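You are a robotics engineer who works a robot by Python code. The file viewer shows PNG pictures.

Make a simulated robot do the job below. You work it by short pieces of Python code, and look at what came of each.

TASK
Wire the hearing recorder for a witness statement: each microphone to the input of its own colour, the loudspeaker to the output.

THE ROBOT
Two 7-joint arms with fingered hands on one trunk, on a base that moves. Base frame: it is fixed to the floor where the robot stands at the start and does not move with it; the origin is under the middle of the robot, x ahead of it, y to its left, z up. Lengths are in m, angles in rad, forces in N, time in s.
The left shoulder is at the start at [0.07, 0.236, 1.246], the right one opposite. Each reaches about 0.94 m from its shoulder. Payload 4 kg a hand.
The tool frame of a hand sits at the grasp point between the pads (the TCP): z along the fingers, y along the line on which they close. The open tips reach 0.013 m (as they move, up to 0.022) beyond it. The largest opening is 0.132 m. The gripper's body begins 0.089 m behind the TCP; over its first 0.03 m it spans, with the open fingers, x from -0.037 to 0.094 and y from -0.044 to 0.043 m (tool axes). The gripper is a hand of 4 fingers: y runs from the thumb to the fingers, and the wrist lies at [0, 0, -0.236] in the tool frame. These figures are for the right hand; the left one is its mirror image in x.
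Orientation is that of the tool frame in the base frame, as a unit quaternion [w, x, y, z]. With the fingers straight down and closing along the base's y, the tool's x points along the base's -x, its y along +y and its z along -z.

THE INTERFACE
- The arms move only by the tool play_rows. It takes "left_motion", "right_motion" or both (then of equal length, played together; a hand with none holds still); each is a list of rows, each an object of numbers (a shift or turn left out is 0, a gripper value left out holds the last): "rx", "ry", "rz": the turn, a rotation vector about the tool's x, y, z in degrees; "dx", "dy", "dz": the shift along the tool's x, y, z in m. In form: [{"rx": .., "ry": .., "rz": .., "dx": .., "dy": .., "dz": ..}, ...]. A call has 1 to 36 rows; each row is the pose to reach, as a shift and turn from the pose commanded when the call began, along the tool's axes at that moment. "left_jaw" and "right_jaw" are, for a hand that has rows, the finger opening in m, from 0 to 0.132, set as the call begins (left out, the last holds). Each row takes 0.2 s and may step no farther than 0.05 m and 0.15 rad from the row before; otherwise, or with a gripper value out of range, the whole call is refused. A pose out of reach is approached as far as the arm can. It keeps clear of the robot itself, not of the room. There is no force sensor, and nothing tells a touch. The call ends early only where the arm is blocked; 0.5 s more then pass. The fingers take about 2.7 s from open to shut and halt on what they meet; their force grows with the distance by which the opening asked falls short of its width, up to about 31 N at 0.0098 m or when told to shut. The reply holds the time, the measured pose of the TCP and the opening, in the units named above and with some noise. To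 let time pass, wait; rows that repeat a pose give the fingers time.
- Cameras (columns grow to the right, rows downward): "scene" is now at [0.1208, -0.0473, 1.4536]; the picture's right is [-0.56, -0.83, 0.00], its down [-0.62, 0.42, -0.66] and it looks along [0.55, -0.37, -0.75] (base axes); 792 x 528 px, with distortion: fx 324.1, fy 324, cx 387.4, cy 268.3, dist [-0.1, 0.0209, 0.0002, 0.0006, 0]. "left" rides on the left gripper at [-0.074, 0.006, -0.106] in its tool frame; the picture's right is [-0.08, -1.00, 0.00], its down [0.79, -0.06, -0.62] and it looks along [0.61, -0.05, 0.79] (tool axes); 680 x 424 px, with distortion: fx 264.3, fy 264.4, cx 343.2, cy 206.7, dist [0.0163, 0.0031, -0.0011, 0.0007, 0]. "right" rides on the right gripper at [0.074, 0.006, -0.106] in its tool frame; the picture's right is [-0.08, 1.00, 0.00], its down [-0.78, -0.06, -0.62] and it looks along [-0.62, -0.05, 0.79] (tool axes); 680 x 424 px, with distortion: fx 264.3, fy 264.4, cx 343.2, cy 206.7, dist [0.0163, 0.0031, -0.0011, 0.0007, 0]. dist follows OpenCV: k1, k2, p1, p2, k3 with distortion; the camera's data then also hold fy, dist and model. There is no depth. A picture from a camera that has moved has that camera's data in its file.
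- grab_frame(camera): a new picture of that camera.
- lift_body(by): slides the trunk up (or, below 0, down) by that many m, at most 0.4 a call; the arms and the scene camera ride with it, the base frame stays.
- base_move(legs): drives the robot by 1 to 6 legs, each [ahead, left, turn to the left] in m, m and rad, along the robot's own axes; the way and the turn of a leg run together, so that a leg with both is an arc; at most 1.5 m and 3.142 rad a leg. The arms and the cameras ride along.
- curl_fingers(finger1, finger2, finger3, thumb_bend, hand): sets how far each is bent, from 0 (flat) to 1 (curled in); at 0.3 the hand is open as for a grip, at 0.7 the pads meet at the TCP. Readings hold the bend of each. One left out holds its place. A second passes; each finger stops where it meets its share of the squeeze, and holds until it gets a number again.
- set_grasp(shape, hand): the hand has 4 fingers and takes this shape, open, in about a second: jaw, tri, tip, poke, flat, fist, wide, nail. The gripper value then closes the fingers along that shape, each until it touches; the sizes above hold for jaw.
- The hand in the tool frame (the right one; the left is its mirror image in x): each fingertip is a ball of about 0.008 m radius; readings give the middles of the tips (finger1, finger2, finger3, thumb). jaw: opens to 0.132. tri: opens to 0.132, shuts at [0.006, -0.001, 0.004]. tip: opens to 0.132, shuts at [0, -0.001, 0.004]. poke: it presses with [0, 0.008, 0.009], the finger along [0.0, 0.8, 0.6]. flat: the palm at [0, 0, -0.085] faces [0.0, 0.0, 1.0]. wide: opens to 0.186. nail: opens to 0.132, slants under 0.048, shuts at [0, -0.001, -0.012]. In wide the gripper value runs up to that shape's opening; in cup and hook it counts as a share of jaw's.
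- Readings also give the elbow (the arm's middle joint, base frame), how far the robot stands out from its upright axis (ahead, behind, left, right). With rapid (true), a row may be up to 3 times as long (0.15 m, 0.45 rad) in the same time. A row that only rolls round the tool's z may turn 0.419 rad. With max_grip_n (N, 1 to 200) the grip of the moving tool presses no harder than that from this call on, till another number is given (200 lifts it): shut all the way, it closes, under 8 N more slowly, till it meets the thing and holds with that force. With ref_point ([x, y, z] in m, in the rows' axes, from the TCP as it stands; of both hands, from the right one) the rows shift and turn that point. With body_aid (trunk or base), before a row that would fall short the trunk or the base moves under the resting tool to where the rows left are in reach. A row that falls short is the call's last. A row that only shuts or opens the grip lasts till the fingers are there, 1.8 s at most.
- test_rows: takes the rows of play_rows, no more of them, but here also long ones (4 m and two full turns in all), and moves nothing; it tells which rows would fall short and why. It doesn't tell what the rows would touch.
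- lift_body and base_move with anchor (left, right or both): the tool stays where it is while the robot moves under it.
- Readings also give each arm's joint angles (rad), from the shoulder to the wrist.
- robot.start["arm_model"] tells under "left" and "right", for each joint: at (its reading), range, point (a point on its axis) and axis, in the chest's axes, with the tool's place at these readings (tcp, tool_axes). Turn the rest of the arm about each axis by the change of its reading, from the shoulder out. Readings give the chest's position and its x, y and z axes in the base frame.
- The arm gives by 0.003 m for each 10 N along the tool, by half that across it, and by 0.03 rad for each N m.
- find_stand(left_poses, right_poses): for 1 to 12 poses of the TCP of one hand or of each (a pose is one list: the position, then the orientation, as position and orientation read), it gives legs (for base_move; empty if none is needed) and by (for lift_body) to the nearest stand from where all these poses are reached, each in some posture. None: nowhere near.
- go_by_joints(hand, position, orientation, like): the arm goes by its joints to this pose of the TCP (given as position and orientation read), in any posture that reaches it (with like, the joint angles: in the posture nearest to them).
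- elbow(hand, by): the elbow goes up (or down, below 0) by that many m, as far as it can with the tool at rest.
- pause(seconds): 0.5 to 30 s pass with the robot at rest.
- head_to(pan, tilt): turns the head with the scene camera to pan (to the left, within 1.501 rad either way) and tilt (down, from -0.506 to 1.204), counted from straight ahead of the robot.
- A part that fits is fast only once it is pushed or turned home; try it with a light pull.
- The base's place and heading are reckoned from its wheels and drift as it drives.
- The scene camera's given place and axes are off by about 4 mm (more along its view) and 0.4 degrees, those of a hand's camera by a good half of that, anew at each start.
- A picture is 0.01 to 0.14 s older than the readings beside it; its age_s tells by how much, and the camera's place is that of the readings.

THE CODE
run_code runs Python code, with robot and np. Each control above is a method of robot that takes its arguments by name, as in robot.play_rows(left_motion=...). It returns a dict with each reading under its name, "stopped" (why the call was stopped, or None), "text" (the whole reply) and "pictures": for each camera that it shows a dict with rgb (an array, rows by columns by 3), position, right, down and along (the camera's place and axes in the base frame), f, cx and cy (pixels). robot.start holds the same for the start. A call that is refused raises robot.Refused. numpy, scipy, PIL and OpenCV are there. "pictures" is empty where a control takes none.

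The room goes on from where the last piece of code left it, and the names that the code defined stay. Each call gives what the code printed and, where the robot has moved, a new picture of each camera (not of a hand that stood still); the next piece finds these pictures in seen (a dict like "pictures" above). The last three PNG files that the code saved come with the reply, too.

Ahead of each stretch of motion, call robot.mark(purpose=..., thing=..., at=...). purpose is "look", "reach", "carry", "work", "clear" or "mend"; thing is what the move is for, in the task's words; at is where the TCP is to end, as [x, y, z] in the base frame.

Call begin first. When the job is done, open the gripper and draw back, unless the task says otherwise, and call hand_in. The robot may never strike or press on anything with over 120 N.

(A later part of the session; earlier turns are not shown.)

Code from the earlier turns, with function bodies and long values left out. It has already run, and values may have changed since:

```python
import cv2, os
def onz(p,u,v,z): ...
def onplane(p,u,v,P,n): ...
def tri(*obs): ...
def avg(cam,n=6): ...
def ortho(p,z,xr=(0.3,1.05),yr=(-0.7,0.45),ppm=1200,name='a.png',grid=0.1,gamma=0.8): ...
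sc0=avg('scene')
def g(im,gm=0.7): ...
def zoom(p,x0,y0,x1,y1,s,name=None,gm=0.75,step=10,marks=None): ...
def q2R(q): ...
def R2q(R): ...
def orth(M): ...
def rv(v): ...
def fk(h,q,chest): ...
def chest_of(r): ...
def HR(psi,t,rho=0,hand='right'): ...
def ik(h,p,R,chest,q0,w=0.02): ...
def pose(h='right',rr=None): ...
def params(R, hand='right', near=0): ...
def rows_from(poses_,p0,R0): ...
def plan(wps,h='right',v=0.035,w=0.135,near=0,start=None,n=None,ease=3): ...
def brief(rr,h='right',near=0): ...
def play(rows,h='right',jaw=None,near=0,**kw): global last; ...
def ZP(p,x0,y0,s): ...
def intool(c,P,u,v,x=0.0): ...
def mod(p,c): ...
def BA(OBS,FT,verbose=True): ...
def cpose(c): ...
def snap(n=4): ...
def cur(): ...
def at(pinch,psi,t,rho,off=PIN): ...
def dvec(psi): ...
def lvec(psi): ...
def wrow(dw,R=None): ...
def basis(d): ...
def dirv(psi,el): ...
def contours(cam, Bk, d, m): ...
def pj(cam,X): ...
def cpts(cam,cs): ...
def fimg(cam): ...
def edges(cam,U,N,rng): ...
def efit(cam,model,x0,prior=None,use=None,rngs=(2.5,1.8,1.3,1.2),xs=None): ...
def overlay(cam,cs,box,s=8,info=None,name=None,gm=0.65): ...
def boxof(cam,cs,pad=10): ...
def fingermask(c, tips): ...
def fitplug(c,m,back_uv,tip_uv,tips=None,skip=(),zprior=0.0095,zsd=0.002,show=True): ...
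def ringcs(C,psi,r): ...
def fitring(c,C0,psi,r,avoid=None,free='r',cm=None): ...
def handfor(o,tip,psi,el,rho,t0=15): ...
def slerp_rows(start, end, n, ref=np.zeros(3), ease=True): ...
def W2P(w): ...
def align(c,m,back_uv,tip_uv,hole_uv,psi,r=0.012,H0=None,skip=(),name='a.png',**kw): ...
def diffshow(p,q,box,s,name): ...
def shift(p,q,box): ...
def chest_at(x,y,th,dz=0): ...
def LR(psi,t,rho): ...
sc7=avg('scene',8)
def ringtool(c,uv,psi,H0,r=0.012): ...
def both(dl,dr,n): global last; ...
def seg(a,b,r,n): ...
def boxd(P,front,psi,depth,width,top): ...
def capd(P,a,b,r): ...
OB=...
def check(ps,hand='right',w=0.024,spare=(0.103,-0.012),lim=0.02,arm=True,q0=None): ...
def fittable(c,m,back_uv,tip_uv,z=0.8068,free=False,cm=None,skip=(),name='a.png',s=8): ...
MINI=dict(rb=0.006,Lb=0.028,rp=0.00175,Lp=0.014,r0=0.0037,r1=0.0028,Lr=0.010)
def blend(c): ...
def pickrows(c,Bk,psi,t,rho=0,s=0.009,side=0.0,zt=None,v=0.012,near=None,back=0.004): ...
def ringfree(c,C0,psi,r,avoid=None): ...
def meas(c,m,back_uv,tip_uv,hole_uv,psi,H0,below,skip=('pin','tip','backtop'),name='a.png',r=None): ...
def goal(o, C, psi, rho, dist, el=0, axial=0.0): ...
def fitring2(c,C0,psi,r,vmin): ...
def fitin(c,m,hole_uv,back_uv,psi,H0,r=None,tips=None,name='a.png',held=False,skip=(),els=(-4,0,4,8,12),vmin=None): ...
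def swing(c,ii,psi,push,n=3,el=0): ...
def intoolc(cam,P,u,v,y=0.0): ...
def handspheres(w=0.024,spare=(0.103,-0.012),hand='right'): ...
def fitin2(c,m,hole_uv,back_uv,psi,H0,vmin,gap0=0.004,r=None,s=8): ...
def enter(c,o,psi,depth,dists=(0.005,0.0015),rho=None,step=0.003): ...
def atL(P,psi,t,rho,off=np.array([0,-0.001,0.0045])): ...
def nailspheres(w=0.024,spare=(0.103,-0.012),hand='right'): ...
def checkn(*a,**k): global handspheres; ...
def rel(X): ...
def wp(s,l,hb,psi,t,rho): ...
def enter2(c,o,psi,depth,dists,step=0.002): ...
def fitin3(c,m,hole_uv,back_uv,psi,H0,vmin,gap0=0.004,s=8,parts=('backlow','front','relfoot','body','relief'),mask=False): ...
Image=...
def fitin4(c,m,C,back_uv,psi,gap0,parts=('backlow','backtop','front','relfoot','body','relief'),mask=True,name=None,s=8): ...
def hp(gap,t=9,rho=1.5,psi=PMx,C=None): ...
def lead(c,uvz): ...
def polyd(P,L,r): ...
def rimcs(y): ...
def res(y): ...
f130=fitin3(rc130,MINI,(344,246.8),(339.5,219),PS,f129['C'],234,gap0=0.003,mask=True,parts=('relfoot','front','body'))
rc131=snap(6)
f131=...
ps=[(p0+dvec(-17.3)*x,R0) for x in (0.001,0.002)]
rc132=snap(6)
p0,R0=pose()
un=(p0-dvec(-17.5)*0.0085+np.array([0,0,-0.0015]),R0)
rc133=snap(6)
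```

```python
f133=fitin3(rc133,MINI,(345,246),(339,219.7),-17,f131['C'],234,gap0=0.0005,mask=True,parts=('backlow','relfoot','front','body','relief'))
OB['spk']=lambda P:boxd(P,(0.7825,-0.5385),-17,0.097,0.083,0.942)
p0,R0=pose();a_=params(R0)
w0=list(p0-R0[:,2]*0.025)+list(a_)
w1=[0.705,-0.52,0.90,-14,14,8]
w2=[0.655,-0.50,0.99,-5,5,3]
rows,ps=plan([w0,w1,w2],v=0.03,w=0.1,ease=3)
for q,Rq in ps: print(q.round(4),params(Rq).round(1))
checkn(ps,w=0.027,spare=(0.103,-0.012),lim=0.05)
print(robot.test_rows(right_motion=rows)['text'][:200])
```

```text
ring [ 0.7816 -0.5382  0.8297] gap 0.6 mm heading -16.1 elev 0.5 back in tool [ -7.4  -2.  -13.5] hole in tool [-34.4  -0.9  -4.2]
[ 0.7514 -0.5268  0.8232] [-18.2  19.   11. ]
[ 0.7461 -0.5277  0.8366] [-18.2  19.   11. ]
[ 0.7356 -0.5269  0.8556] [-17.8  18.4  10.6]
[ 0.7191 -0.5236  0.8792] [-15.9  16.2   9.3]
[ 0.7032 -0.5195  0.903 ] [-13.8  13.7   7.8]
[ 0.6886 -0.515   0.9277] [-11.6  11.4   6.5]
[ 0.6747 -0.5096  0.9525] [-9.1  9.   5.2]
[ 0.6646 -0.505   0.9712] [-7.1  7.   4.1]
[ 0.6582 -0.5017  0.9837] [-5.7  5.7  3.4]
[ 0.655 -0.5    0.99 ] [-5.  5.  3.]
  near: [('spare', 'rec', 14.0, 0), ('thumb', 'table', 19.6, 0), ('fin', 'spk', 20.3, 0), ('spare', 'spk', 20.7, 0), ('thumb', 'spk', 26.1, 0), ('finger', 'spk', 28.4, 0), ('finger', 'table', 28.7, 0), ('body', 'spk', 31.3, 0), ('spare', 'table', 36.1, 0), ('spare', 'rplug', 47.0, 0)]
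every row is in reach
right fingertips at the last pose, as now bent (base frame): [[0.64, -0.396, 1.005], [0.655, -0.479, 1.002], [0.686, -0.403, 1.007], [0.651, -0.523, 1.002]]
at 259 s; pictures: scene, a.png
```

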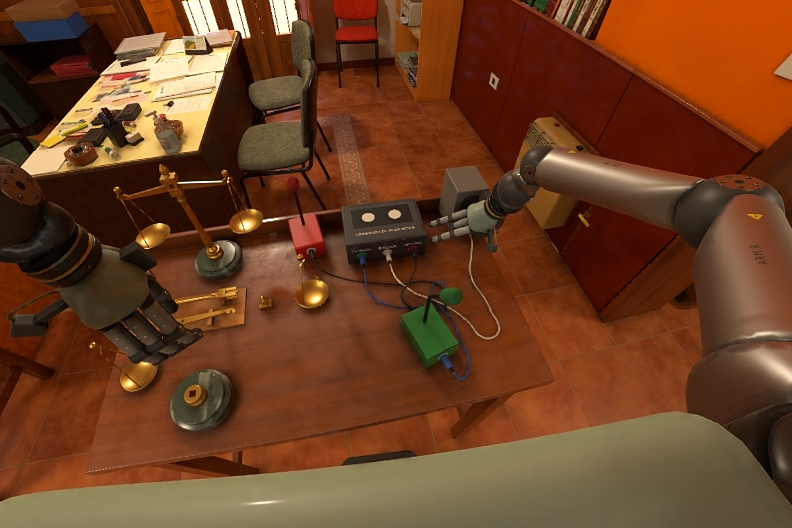

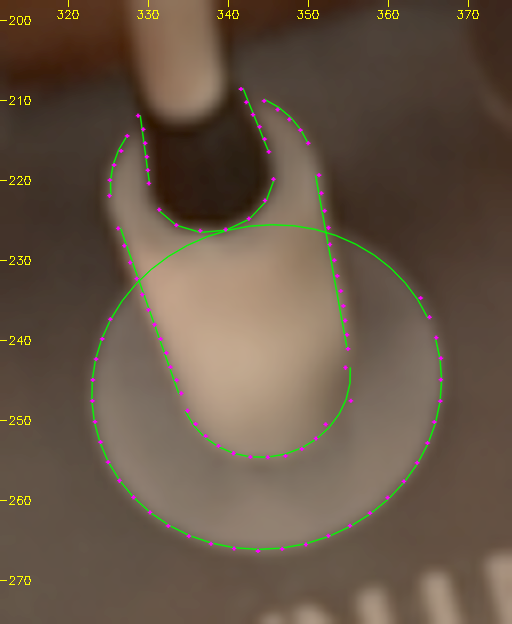

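```python
robot.mark(purpose='clear',thing='loudspeaker plug',at=[float(x) for x in ps[-1][0]])
checkn(ps,w=0.05,spare=(0.103,-0.012),lim=0.02)
play(rows,jaw=0.05)
sc134=avg('scene',8);rc134=snap(6)
zoom(sc134,280,160,510,390,7,'a.png',step=20)
Image.fromarray(g(rc134['rgb'],0.7)).resize((1700,1060),Image.LANCZOS).save('b.png')
Image.fromarray(np.vstack([cv2.resize(c['rgb'][130:480,60:600],None,fx=2.2,fy=2.2,interpolation=cv2.INTER_CUBIC) for c in (sc7,sc134)])).save('c.png')
```

```text
near: [('spare', 'rec', 14.0, 0), ('thumb', 'table', 17.4, 0)]
t 261.3 stopped None right [ 0.655  -0.4981  0.9896] [-5.   4.8  2.9] w 0.0501 q [1.988, 0.801, -2.039, 1.62, -1.292, 0.274, 0.562] elbow [0.3437, -0.5729, 1.3394] chest [0.202, -0.0288, 1.246]
  tips [[0.0228, 0.1029, -0.0121], [0.0004, 0.0327, -0.0092], [-0.0234, 0.1, -0.01], [-0.0001, -0.0335, -0.0107]] [0.01, 0.58, 0.02, 0.42]
  > right joints allow a turn about the tool's z of: [2.443, -3.665]
at 261 s; pictures: scene, right, a.png, b.png, c.png
```

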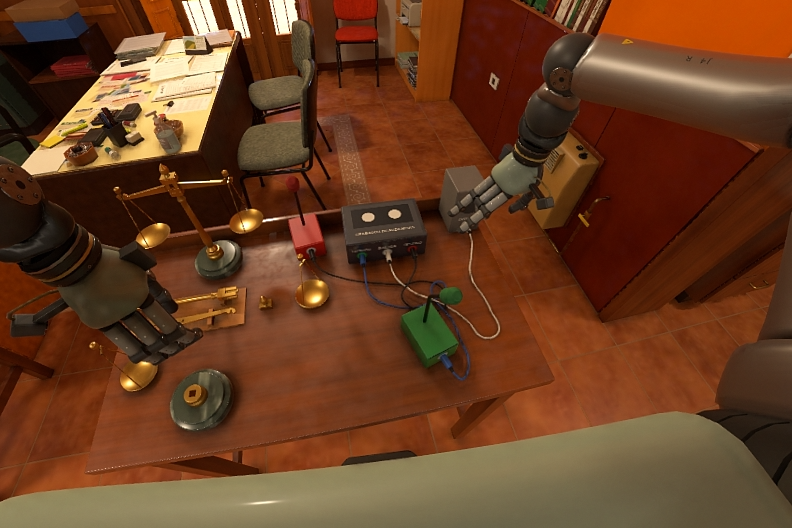

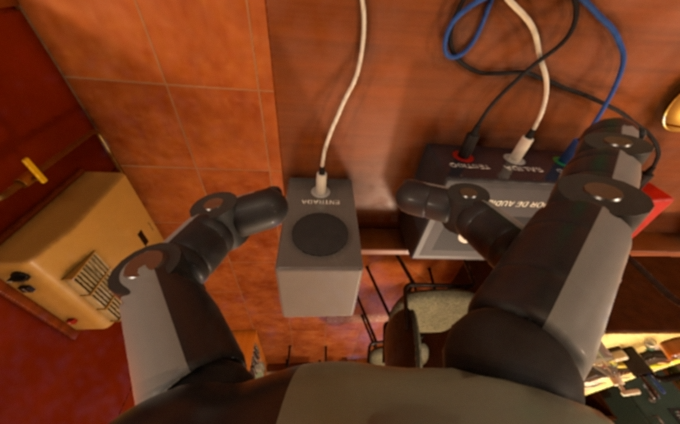

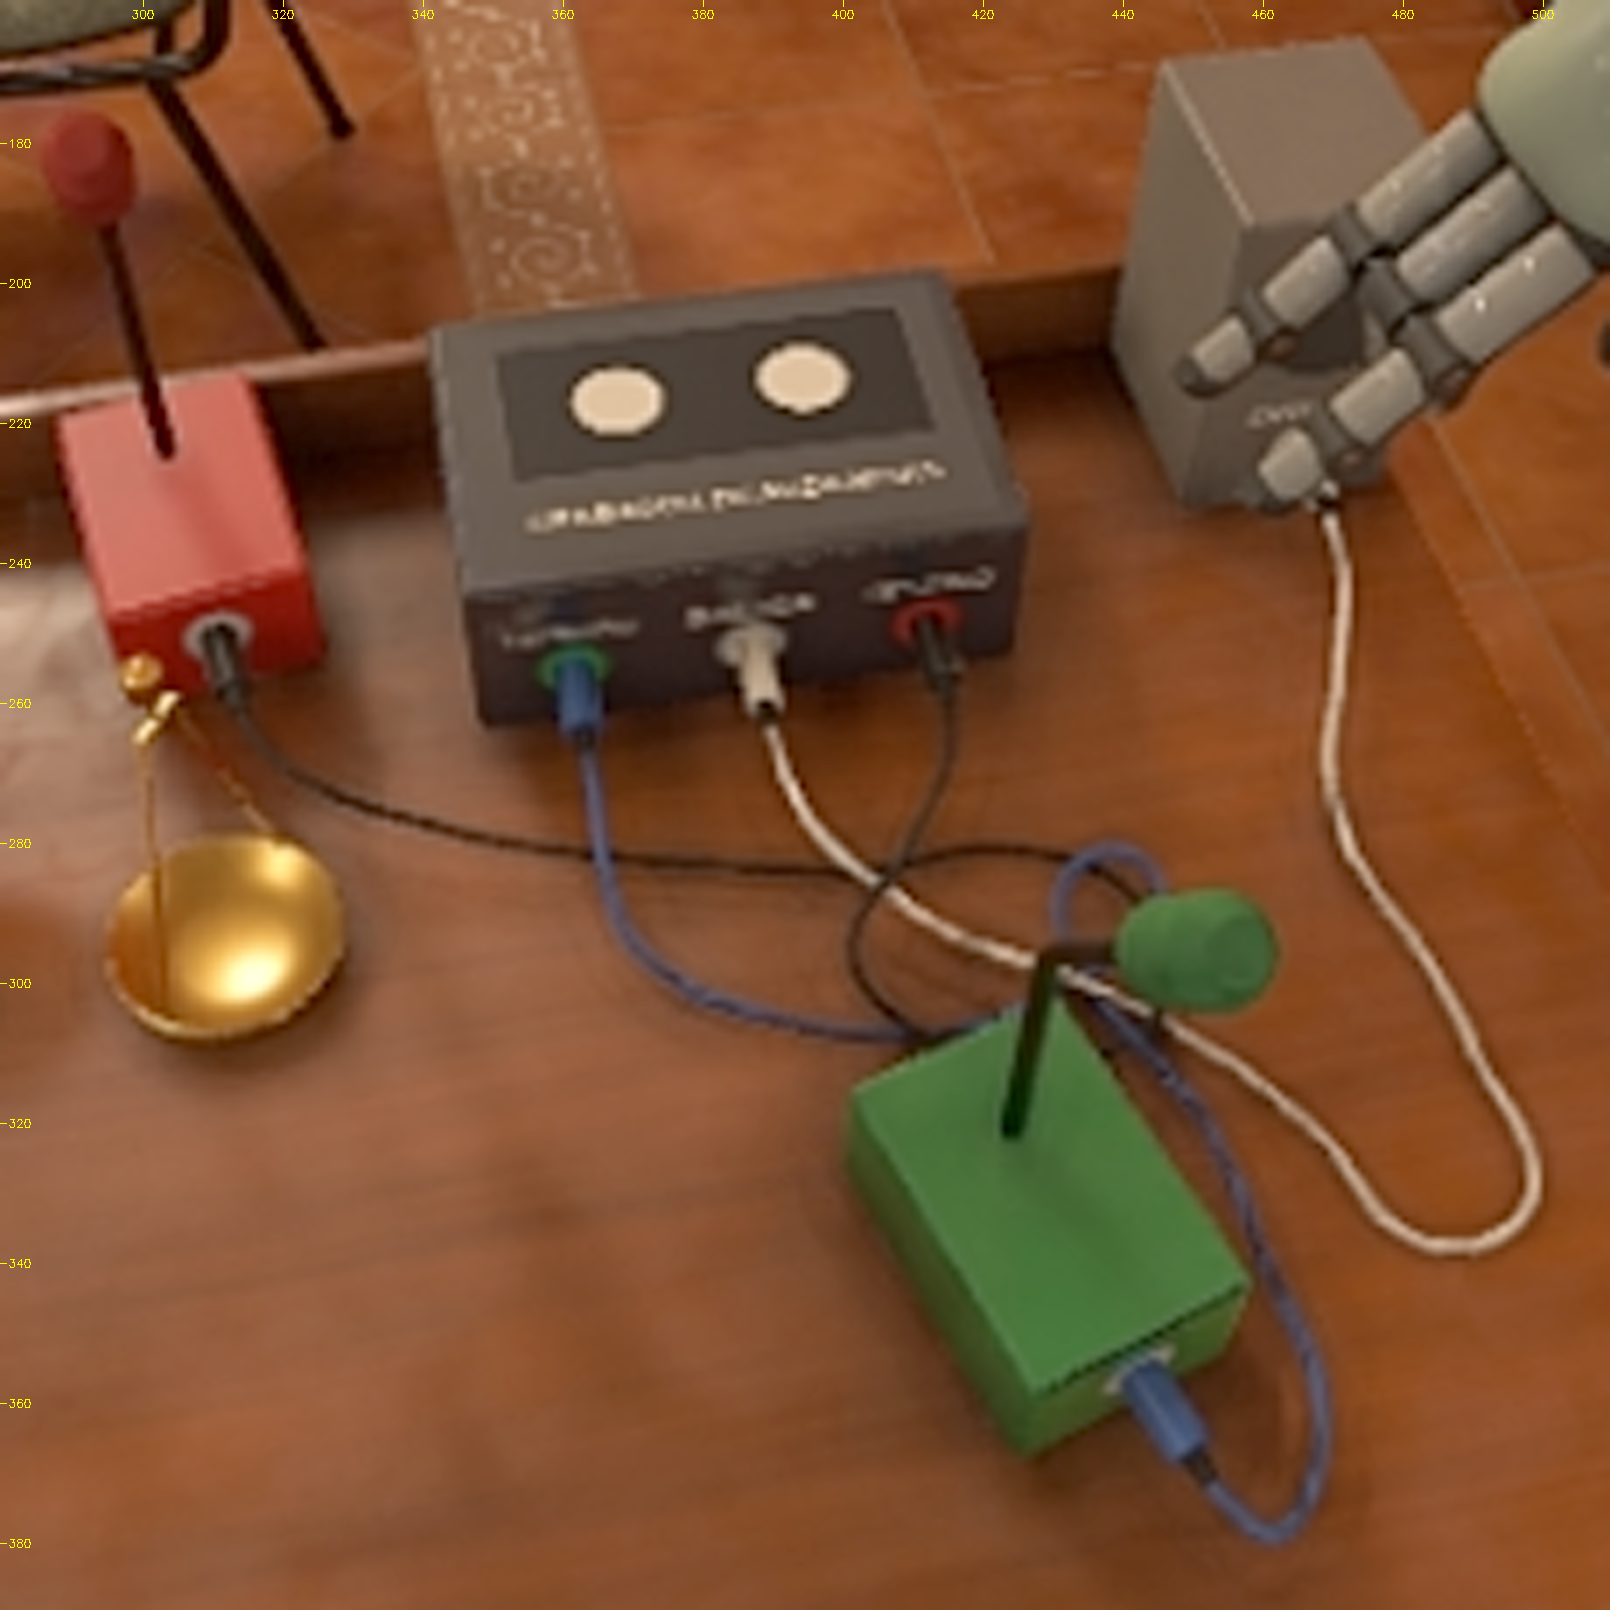

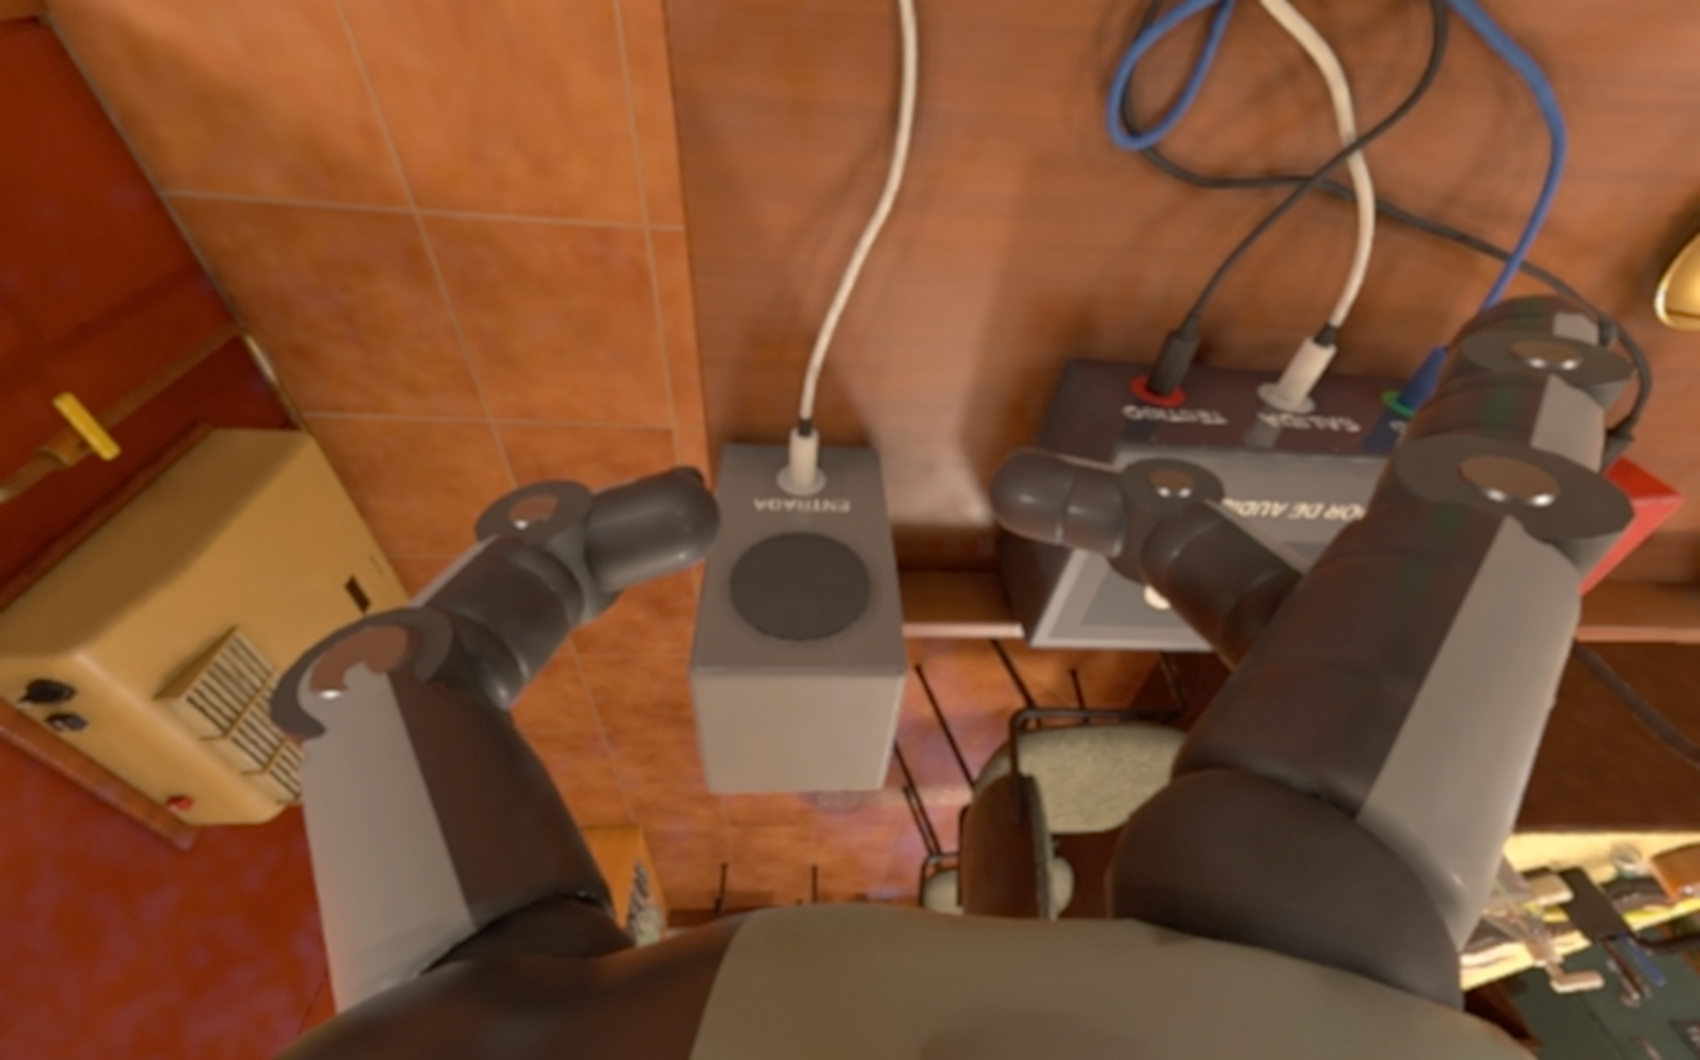

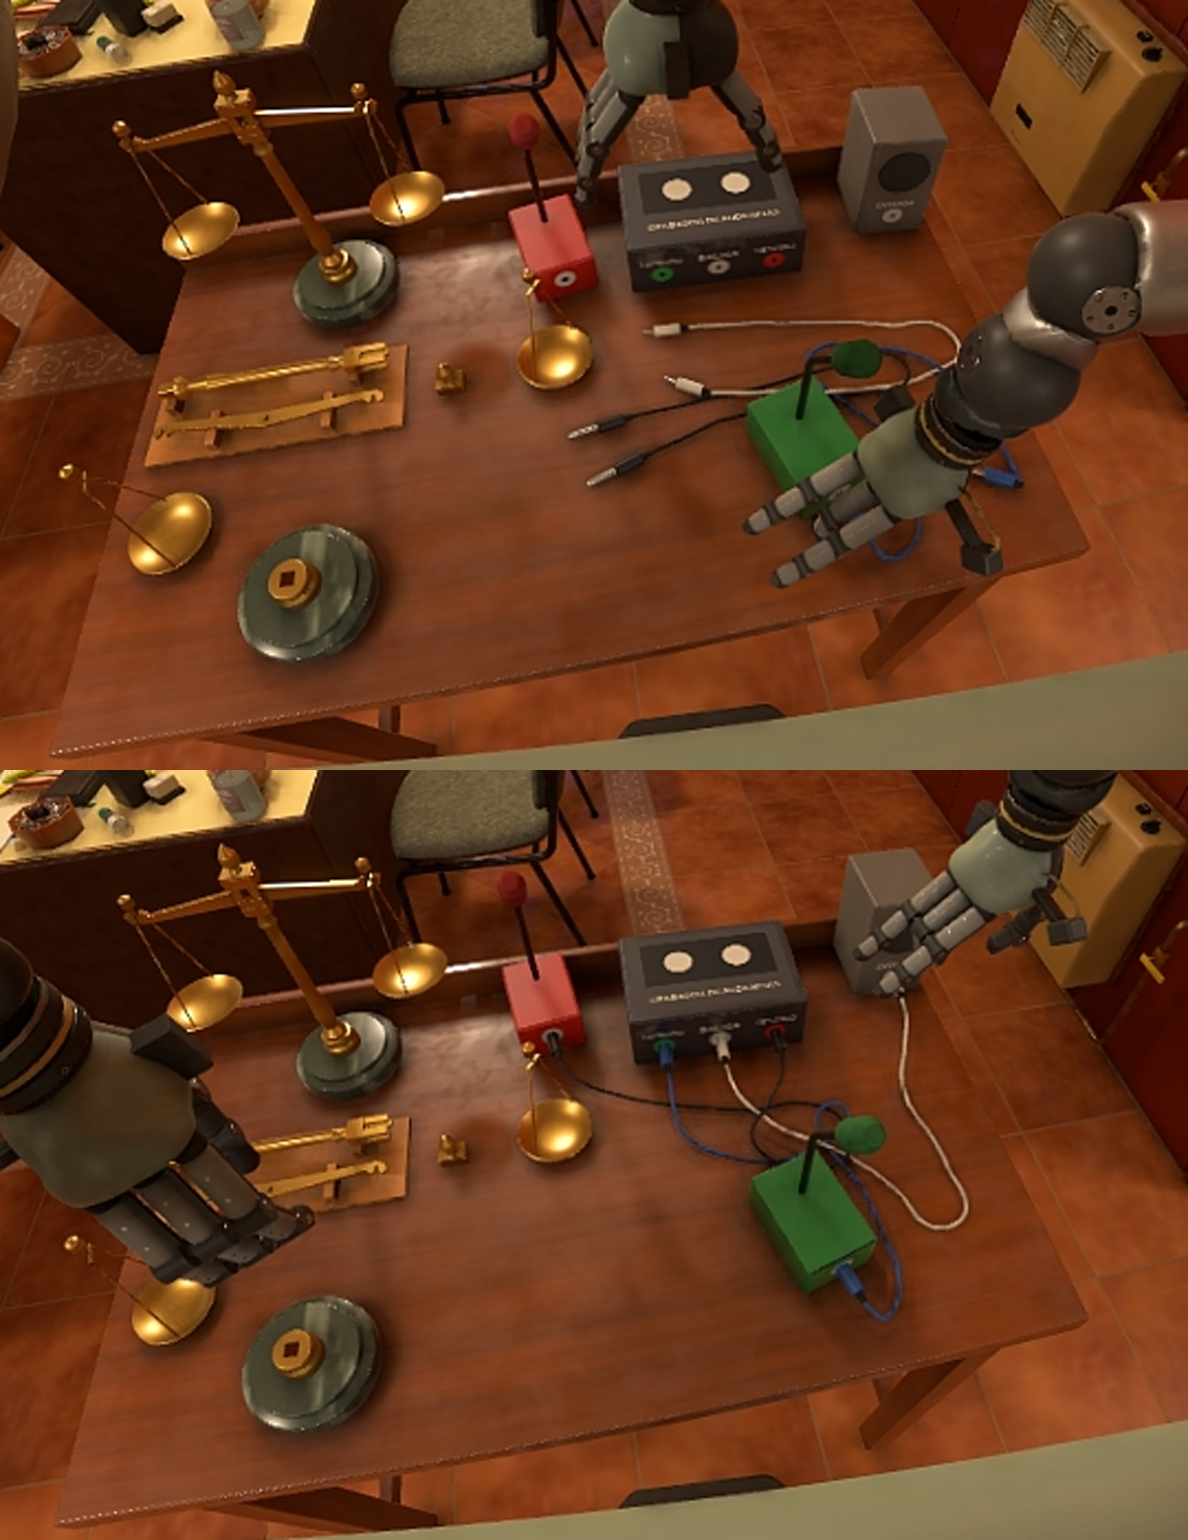

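```python
lf2=avg('left',6)
A=zoom(rc134,440,115,590,185,8)
B=np.hstack([zoom(rc134,300,155,345,210,10),zoom(sc134,425,335,470,390,10),zoom(sc134,295,232,325,287,10)])
Image.fromarray(np.vstack([A,B])).save('a.png')
zoom(lf2,230,150,540,380,5,'b.png',step=20)
# displacements of the devices against the first picture
for nm,u0,u1,z in (('red mic top front-left',None,None,0.854),):
    pass
ortho(sc0,0.854,xr=(0.42,1.02),yr=(-0.66,-0.02),ppm=1400,name='c.png');I0=np.array(Image.open('c.png'))
ortho(sc134,0.854,xr=(0.42,1.02),yr=(-0.66,-0.02),ppm=1400,name='c.png');I1=np.array(Image.open('c.png'))
Image.fromarray(np.hstack([I0,I1])).save('c.png')
```

```text
at 261 s; pictures: a.png, b.png, c.png
```

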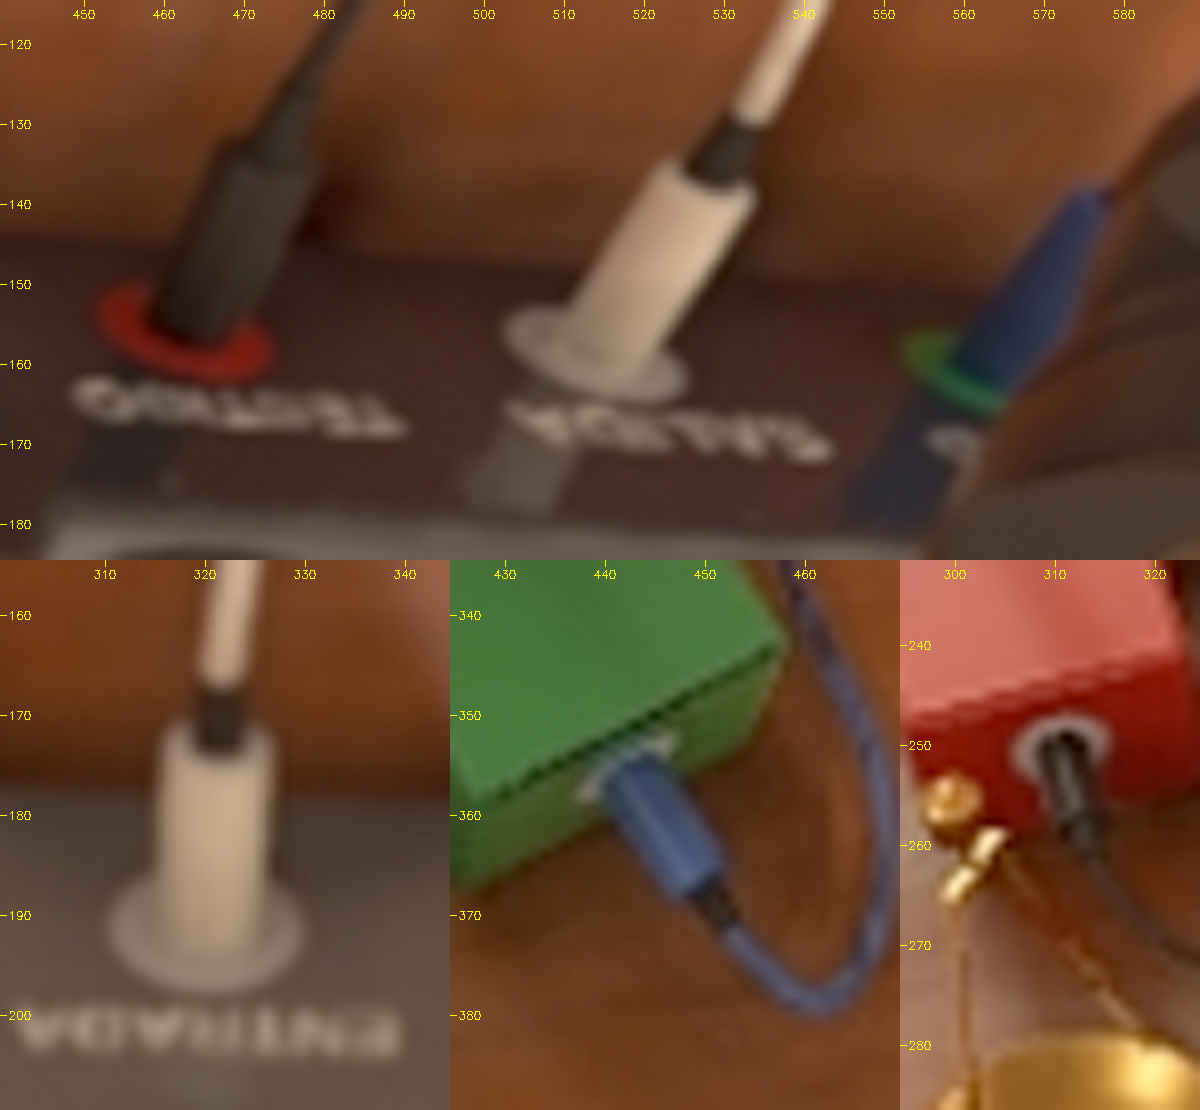

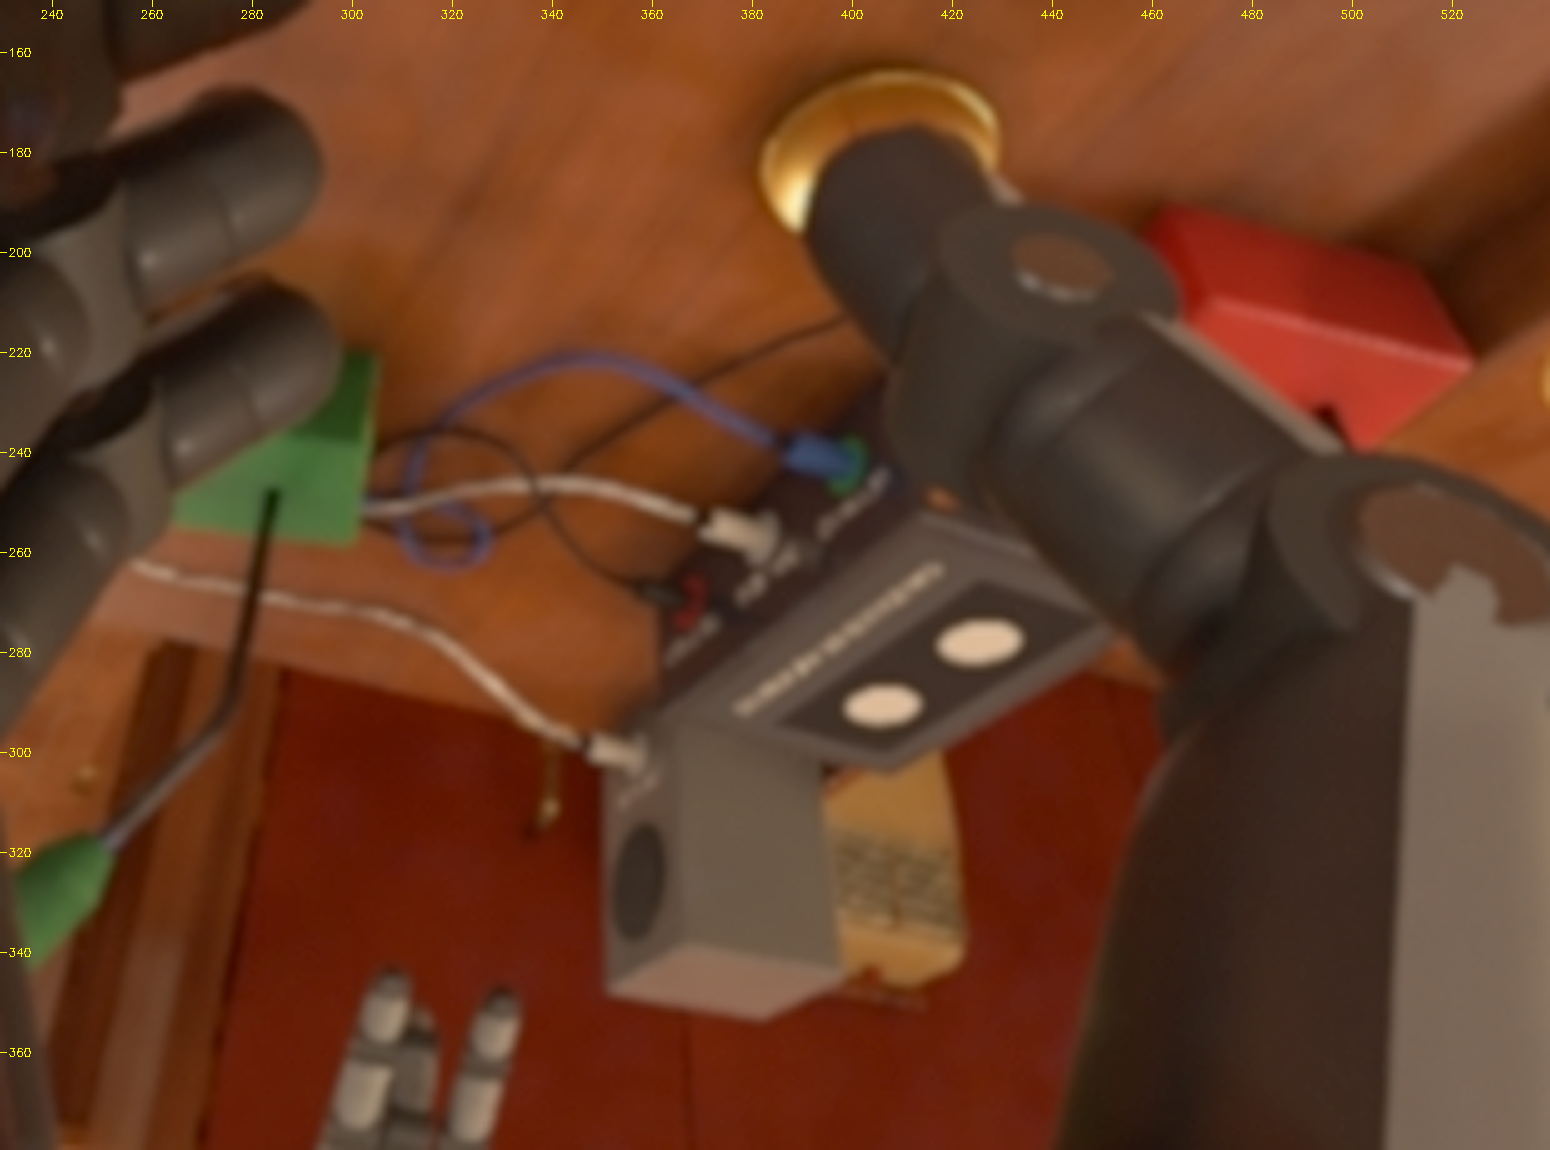

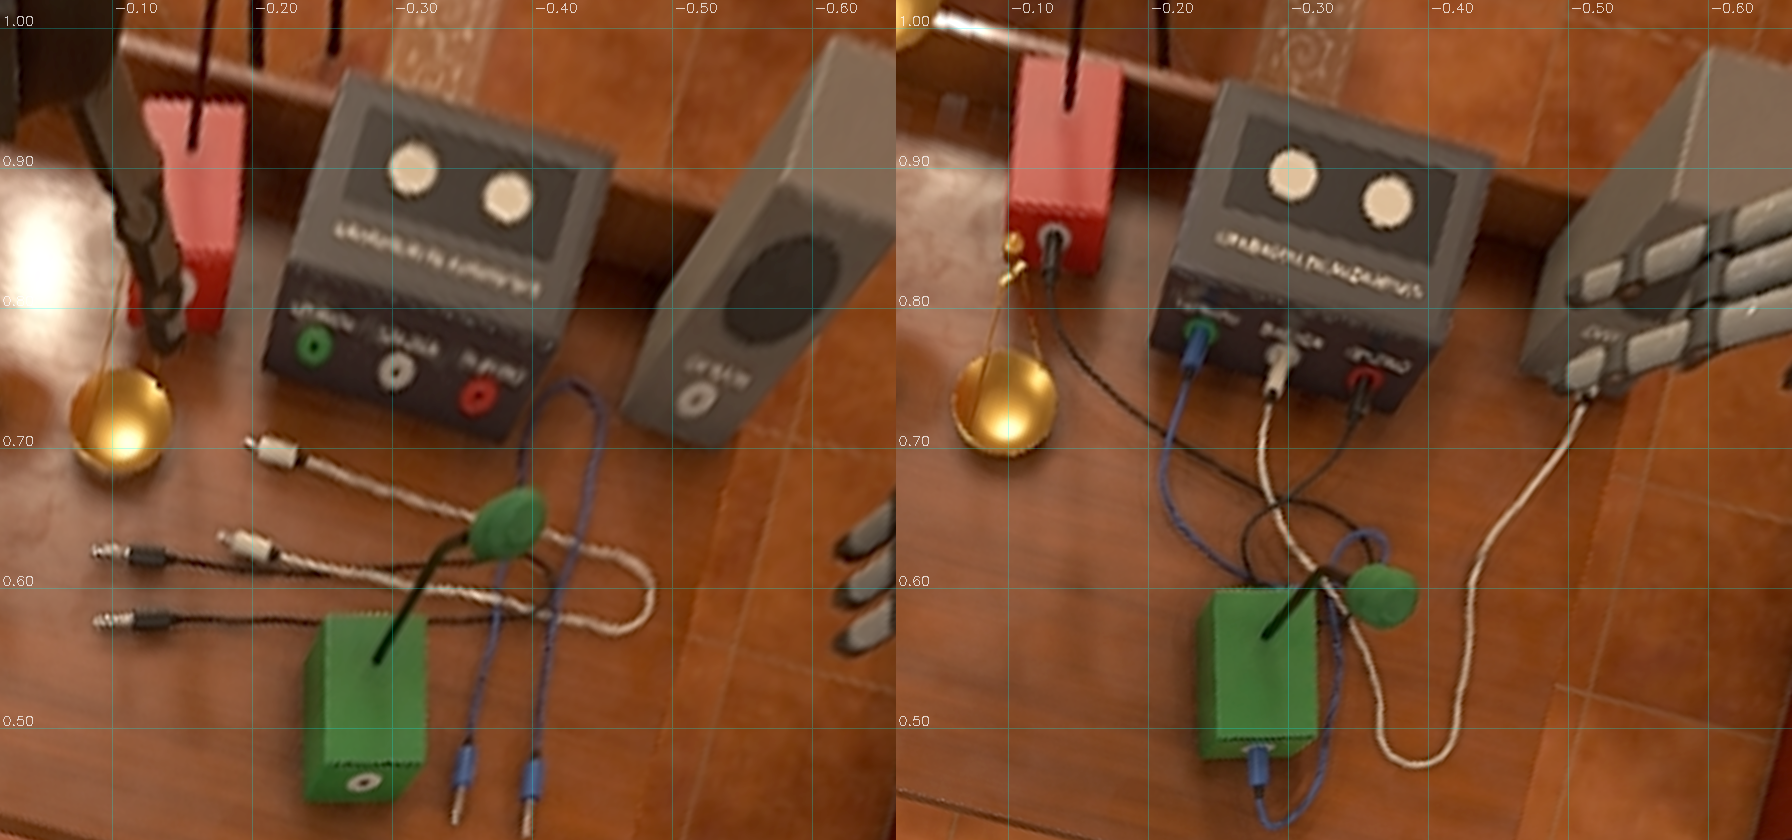

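Request:
hand_in()

```text
Handed in.
```

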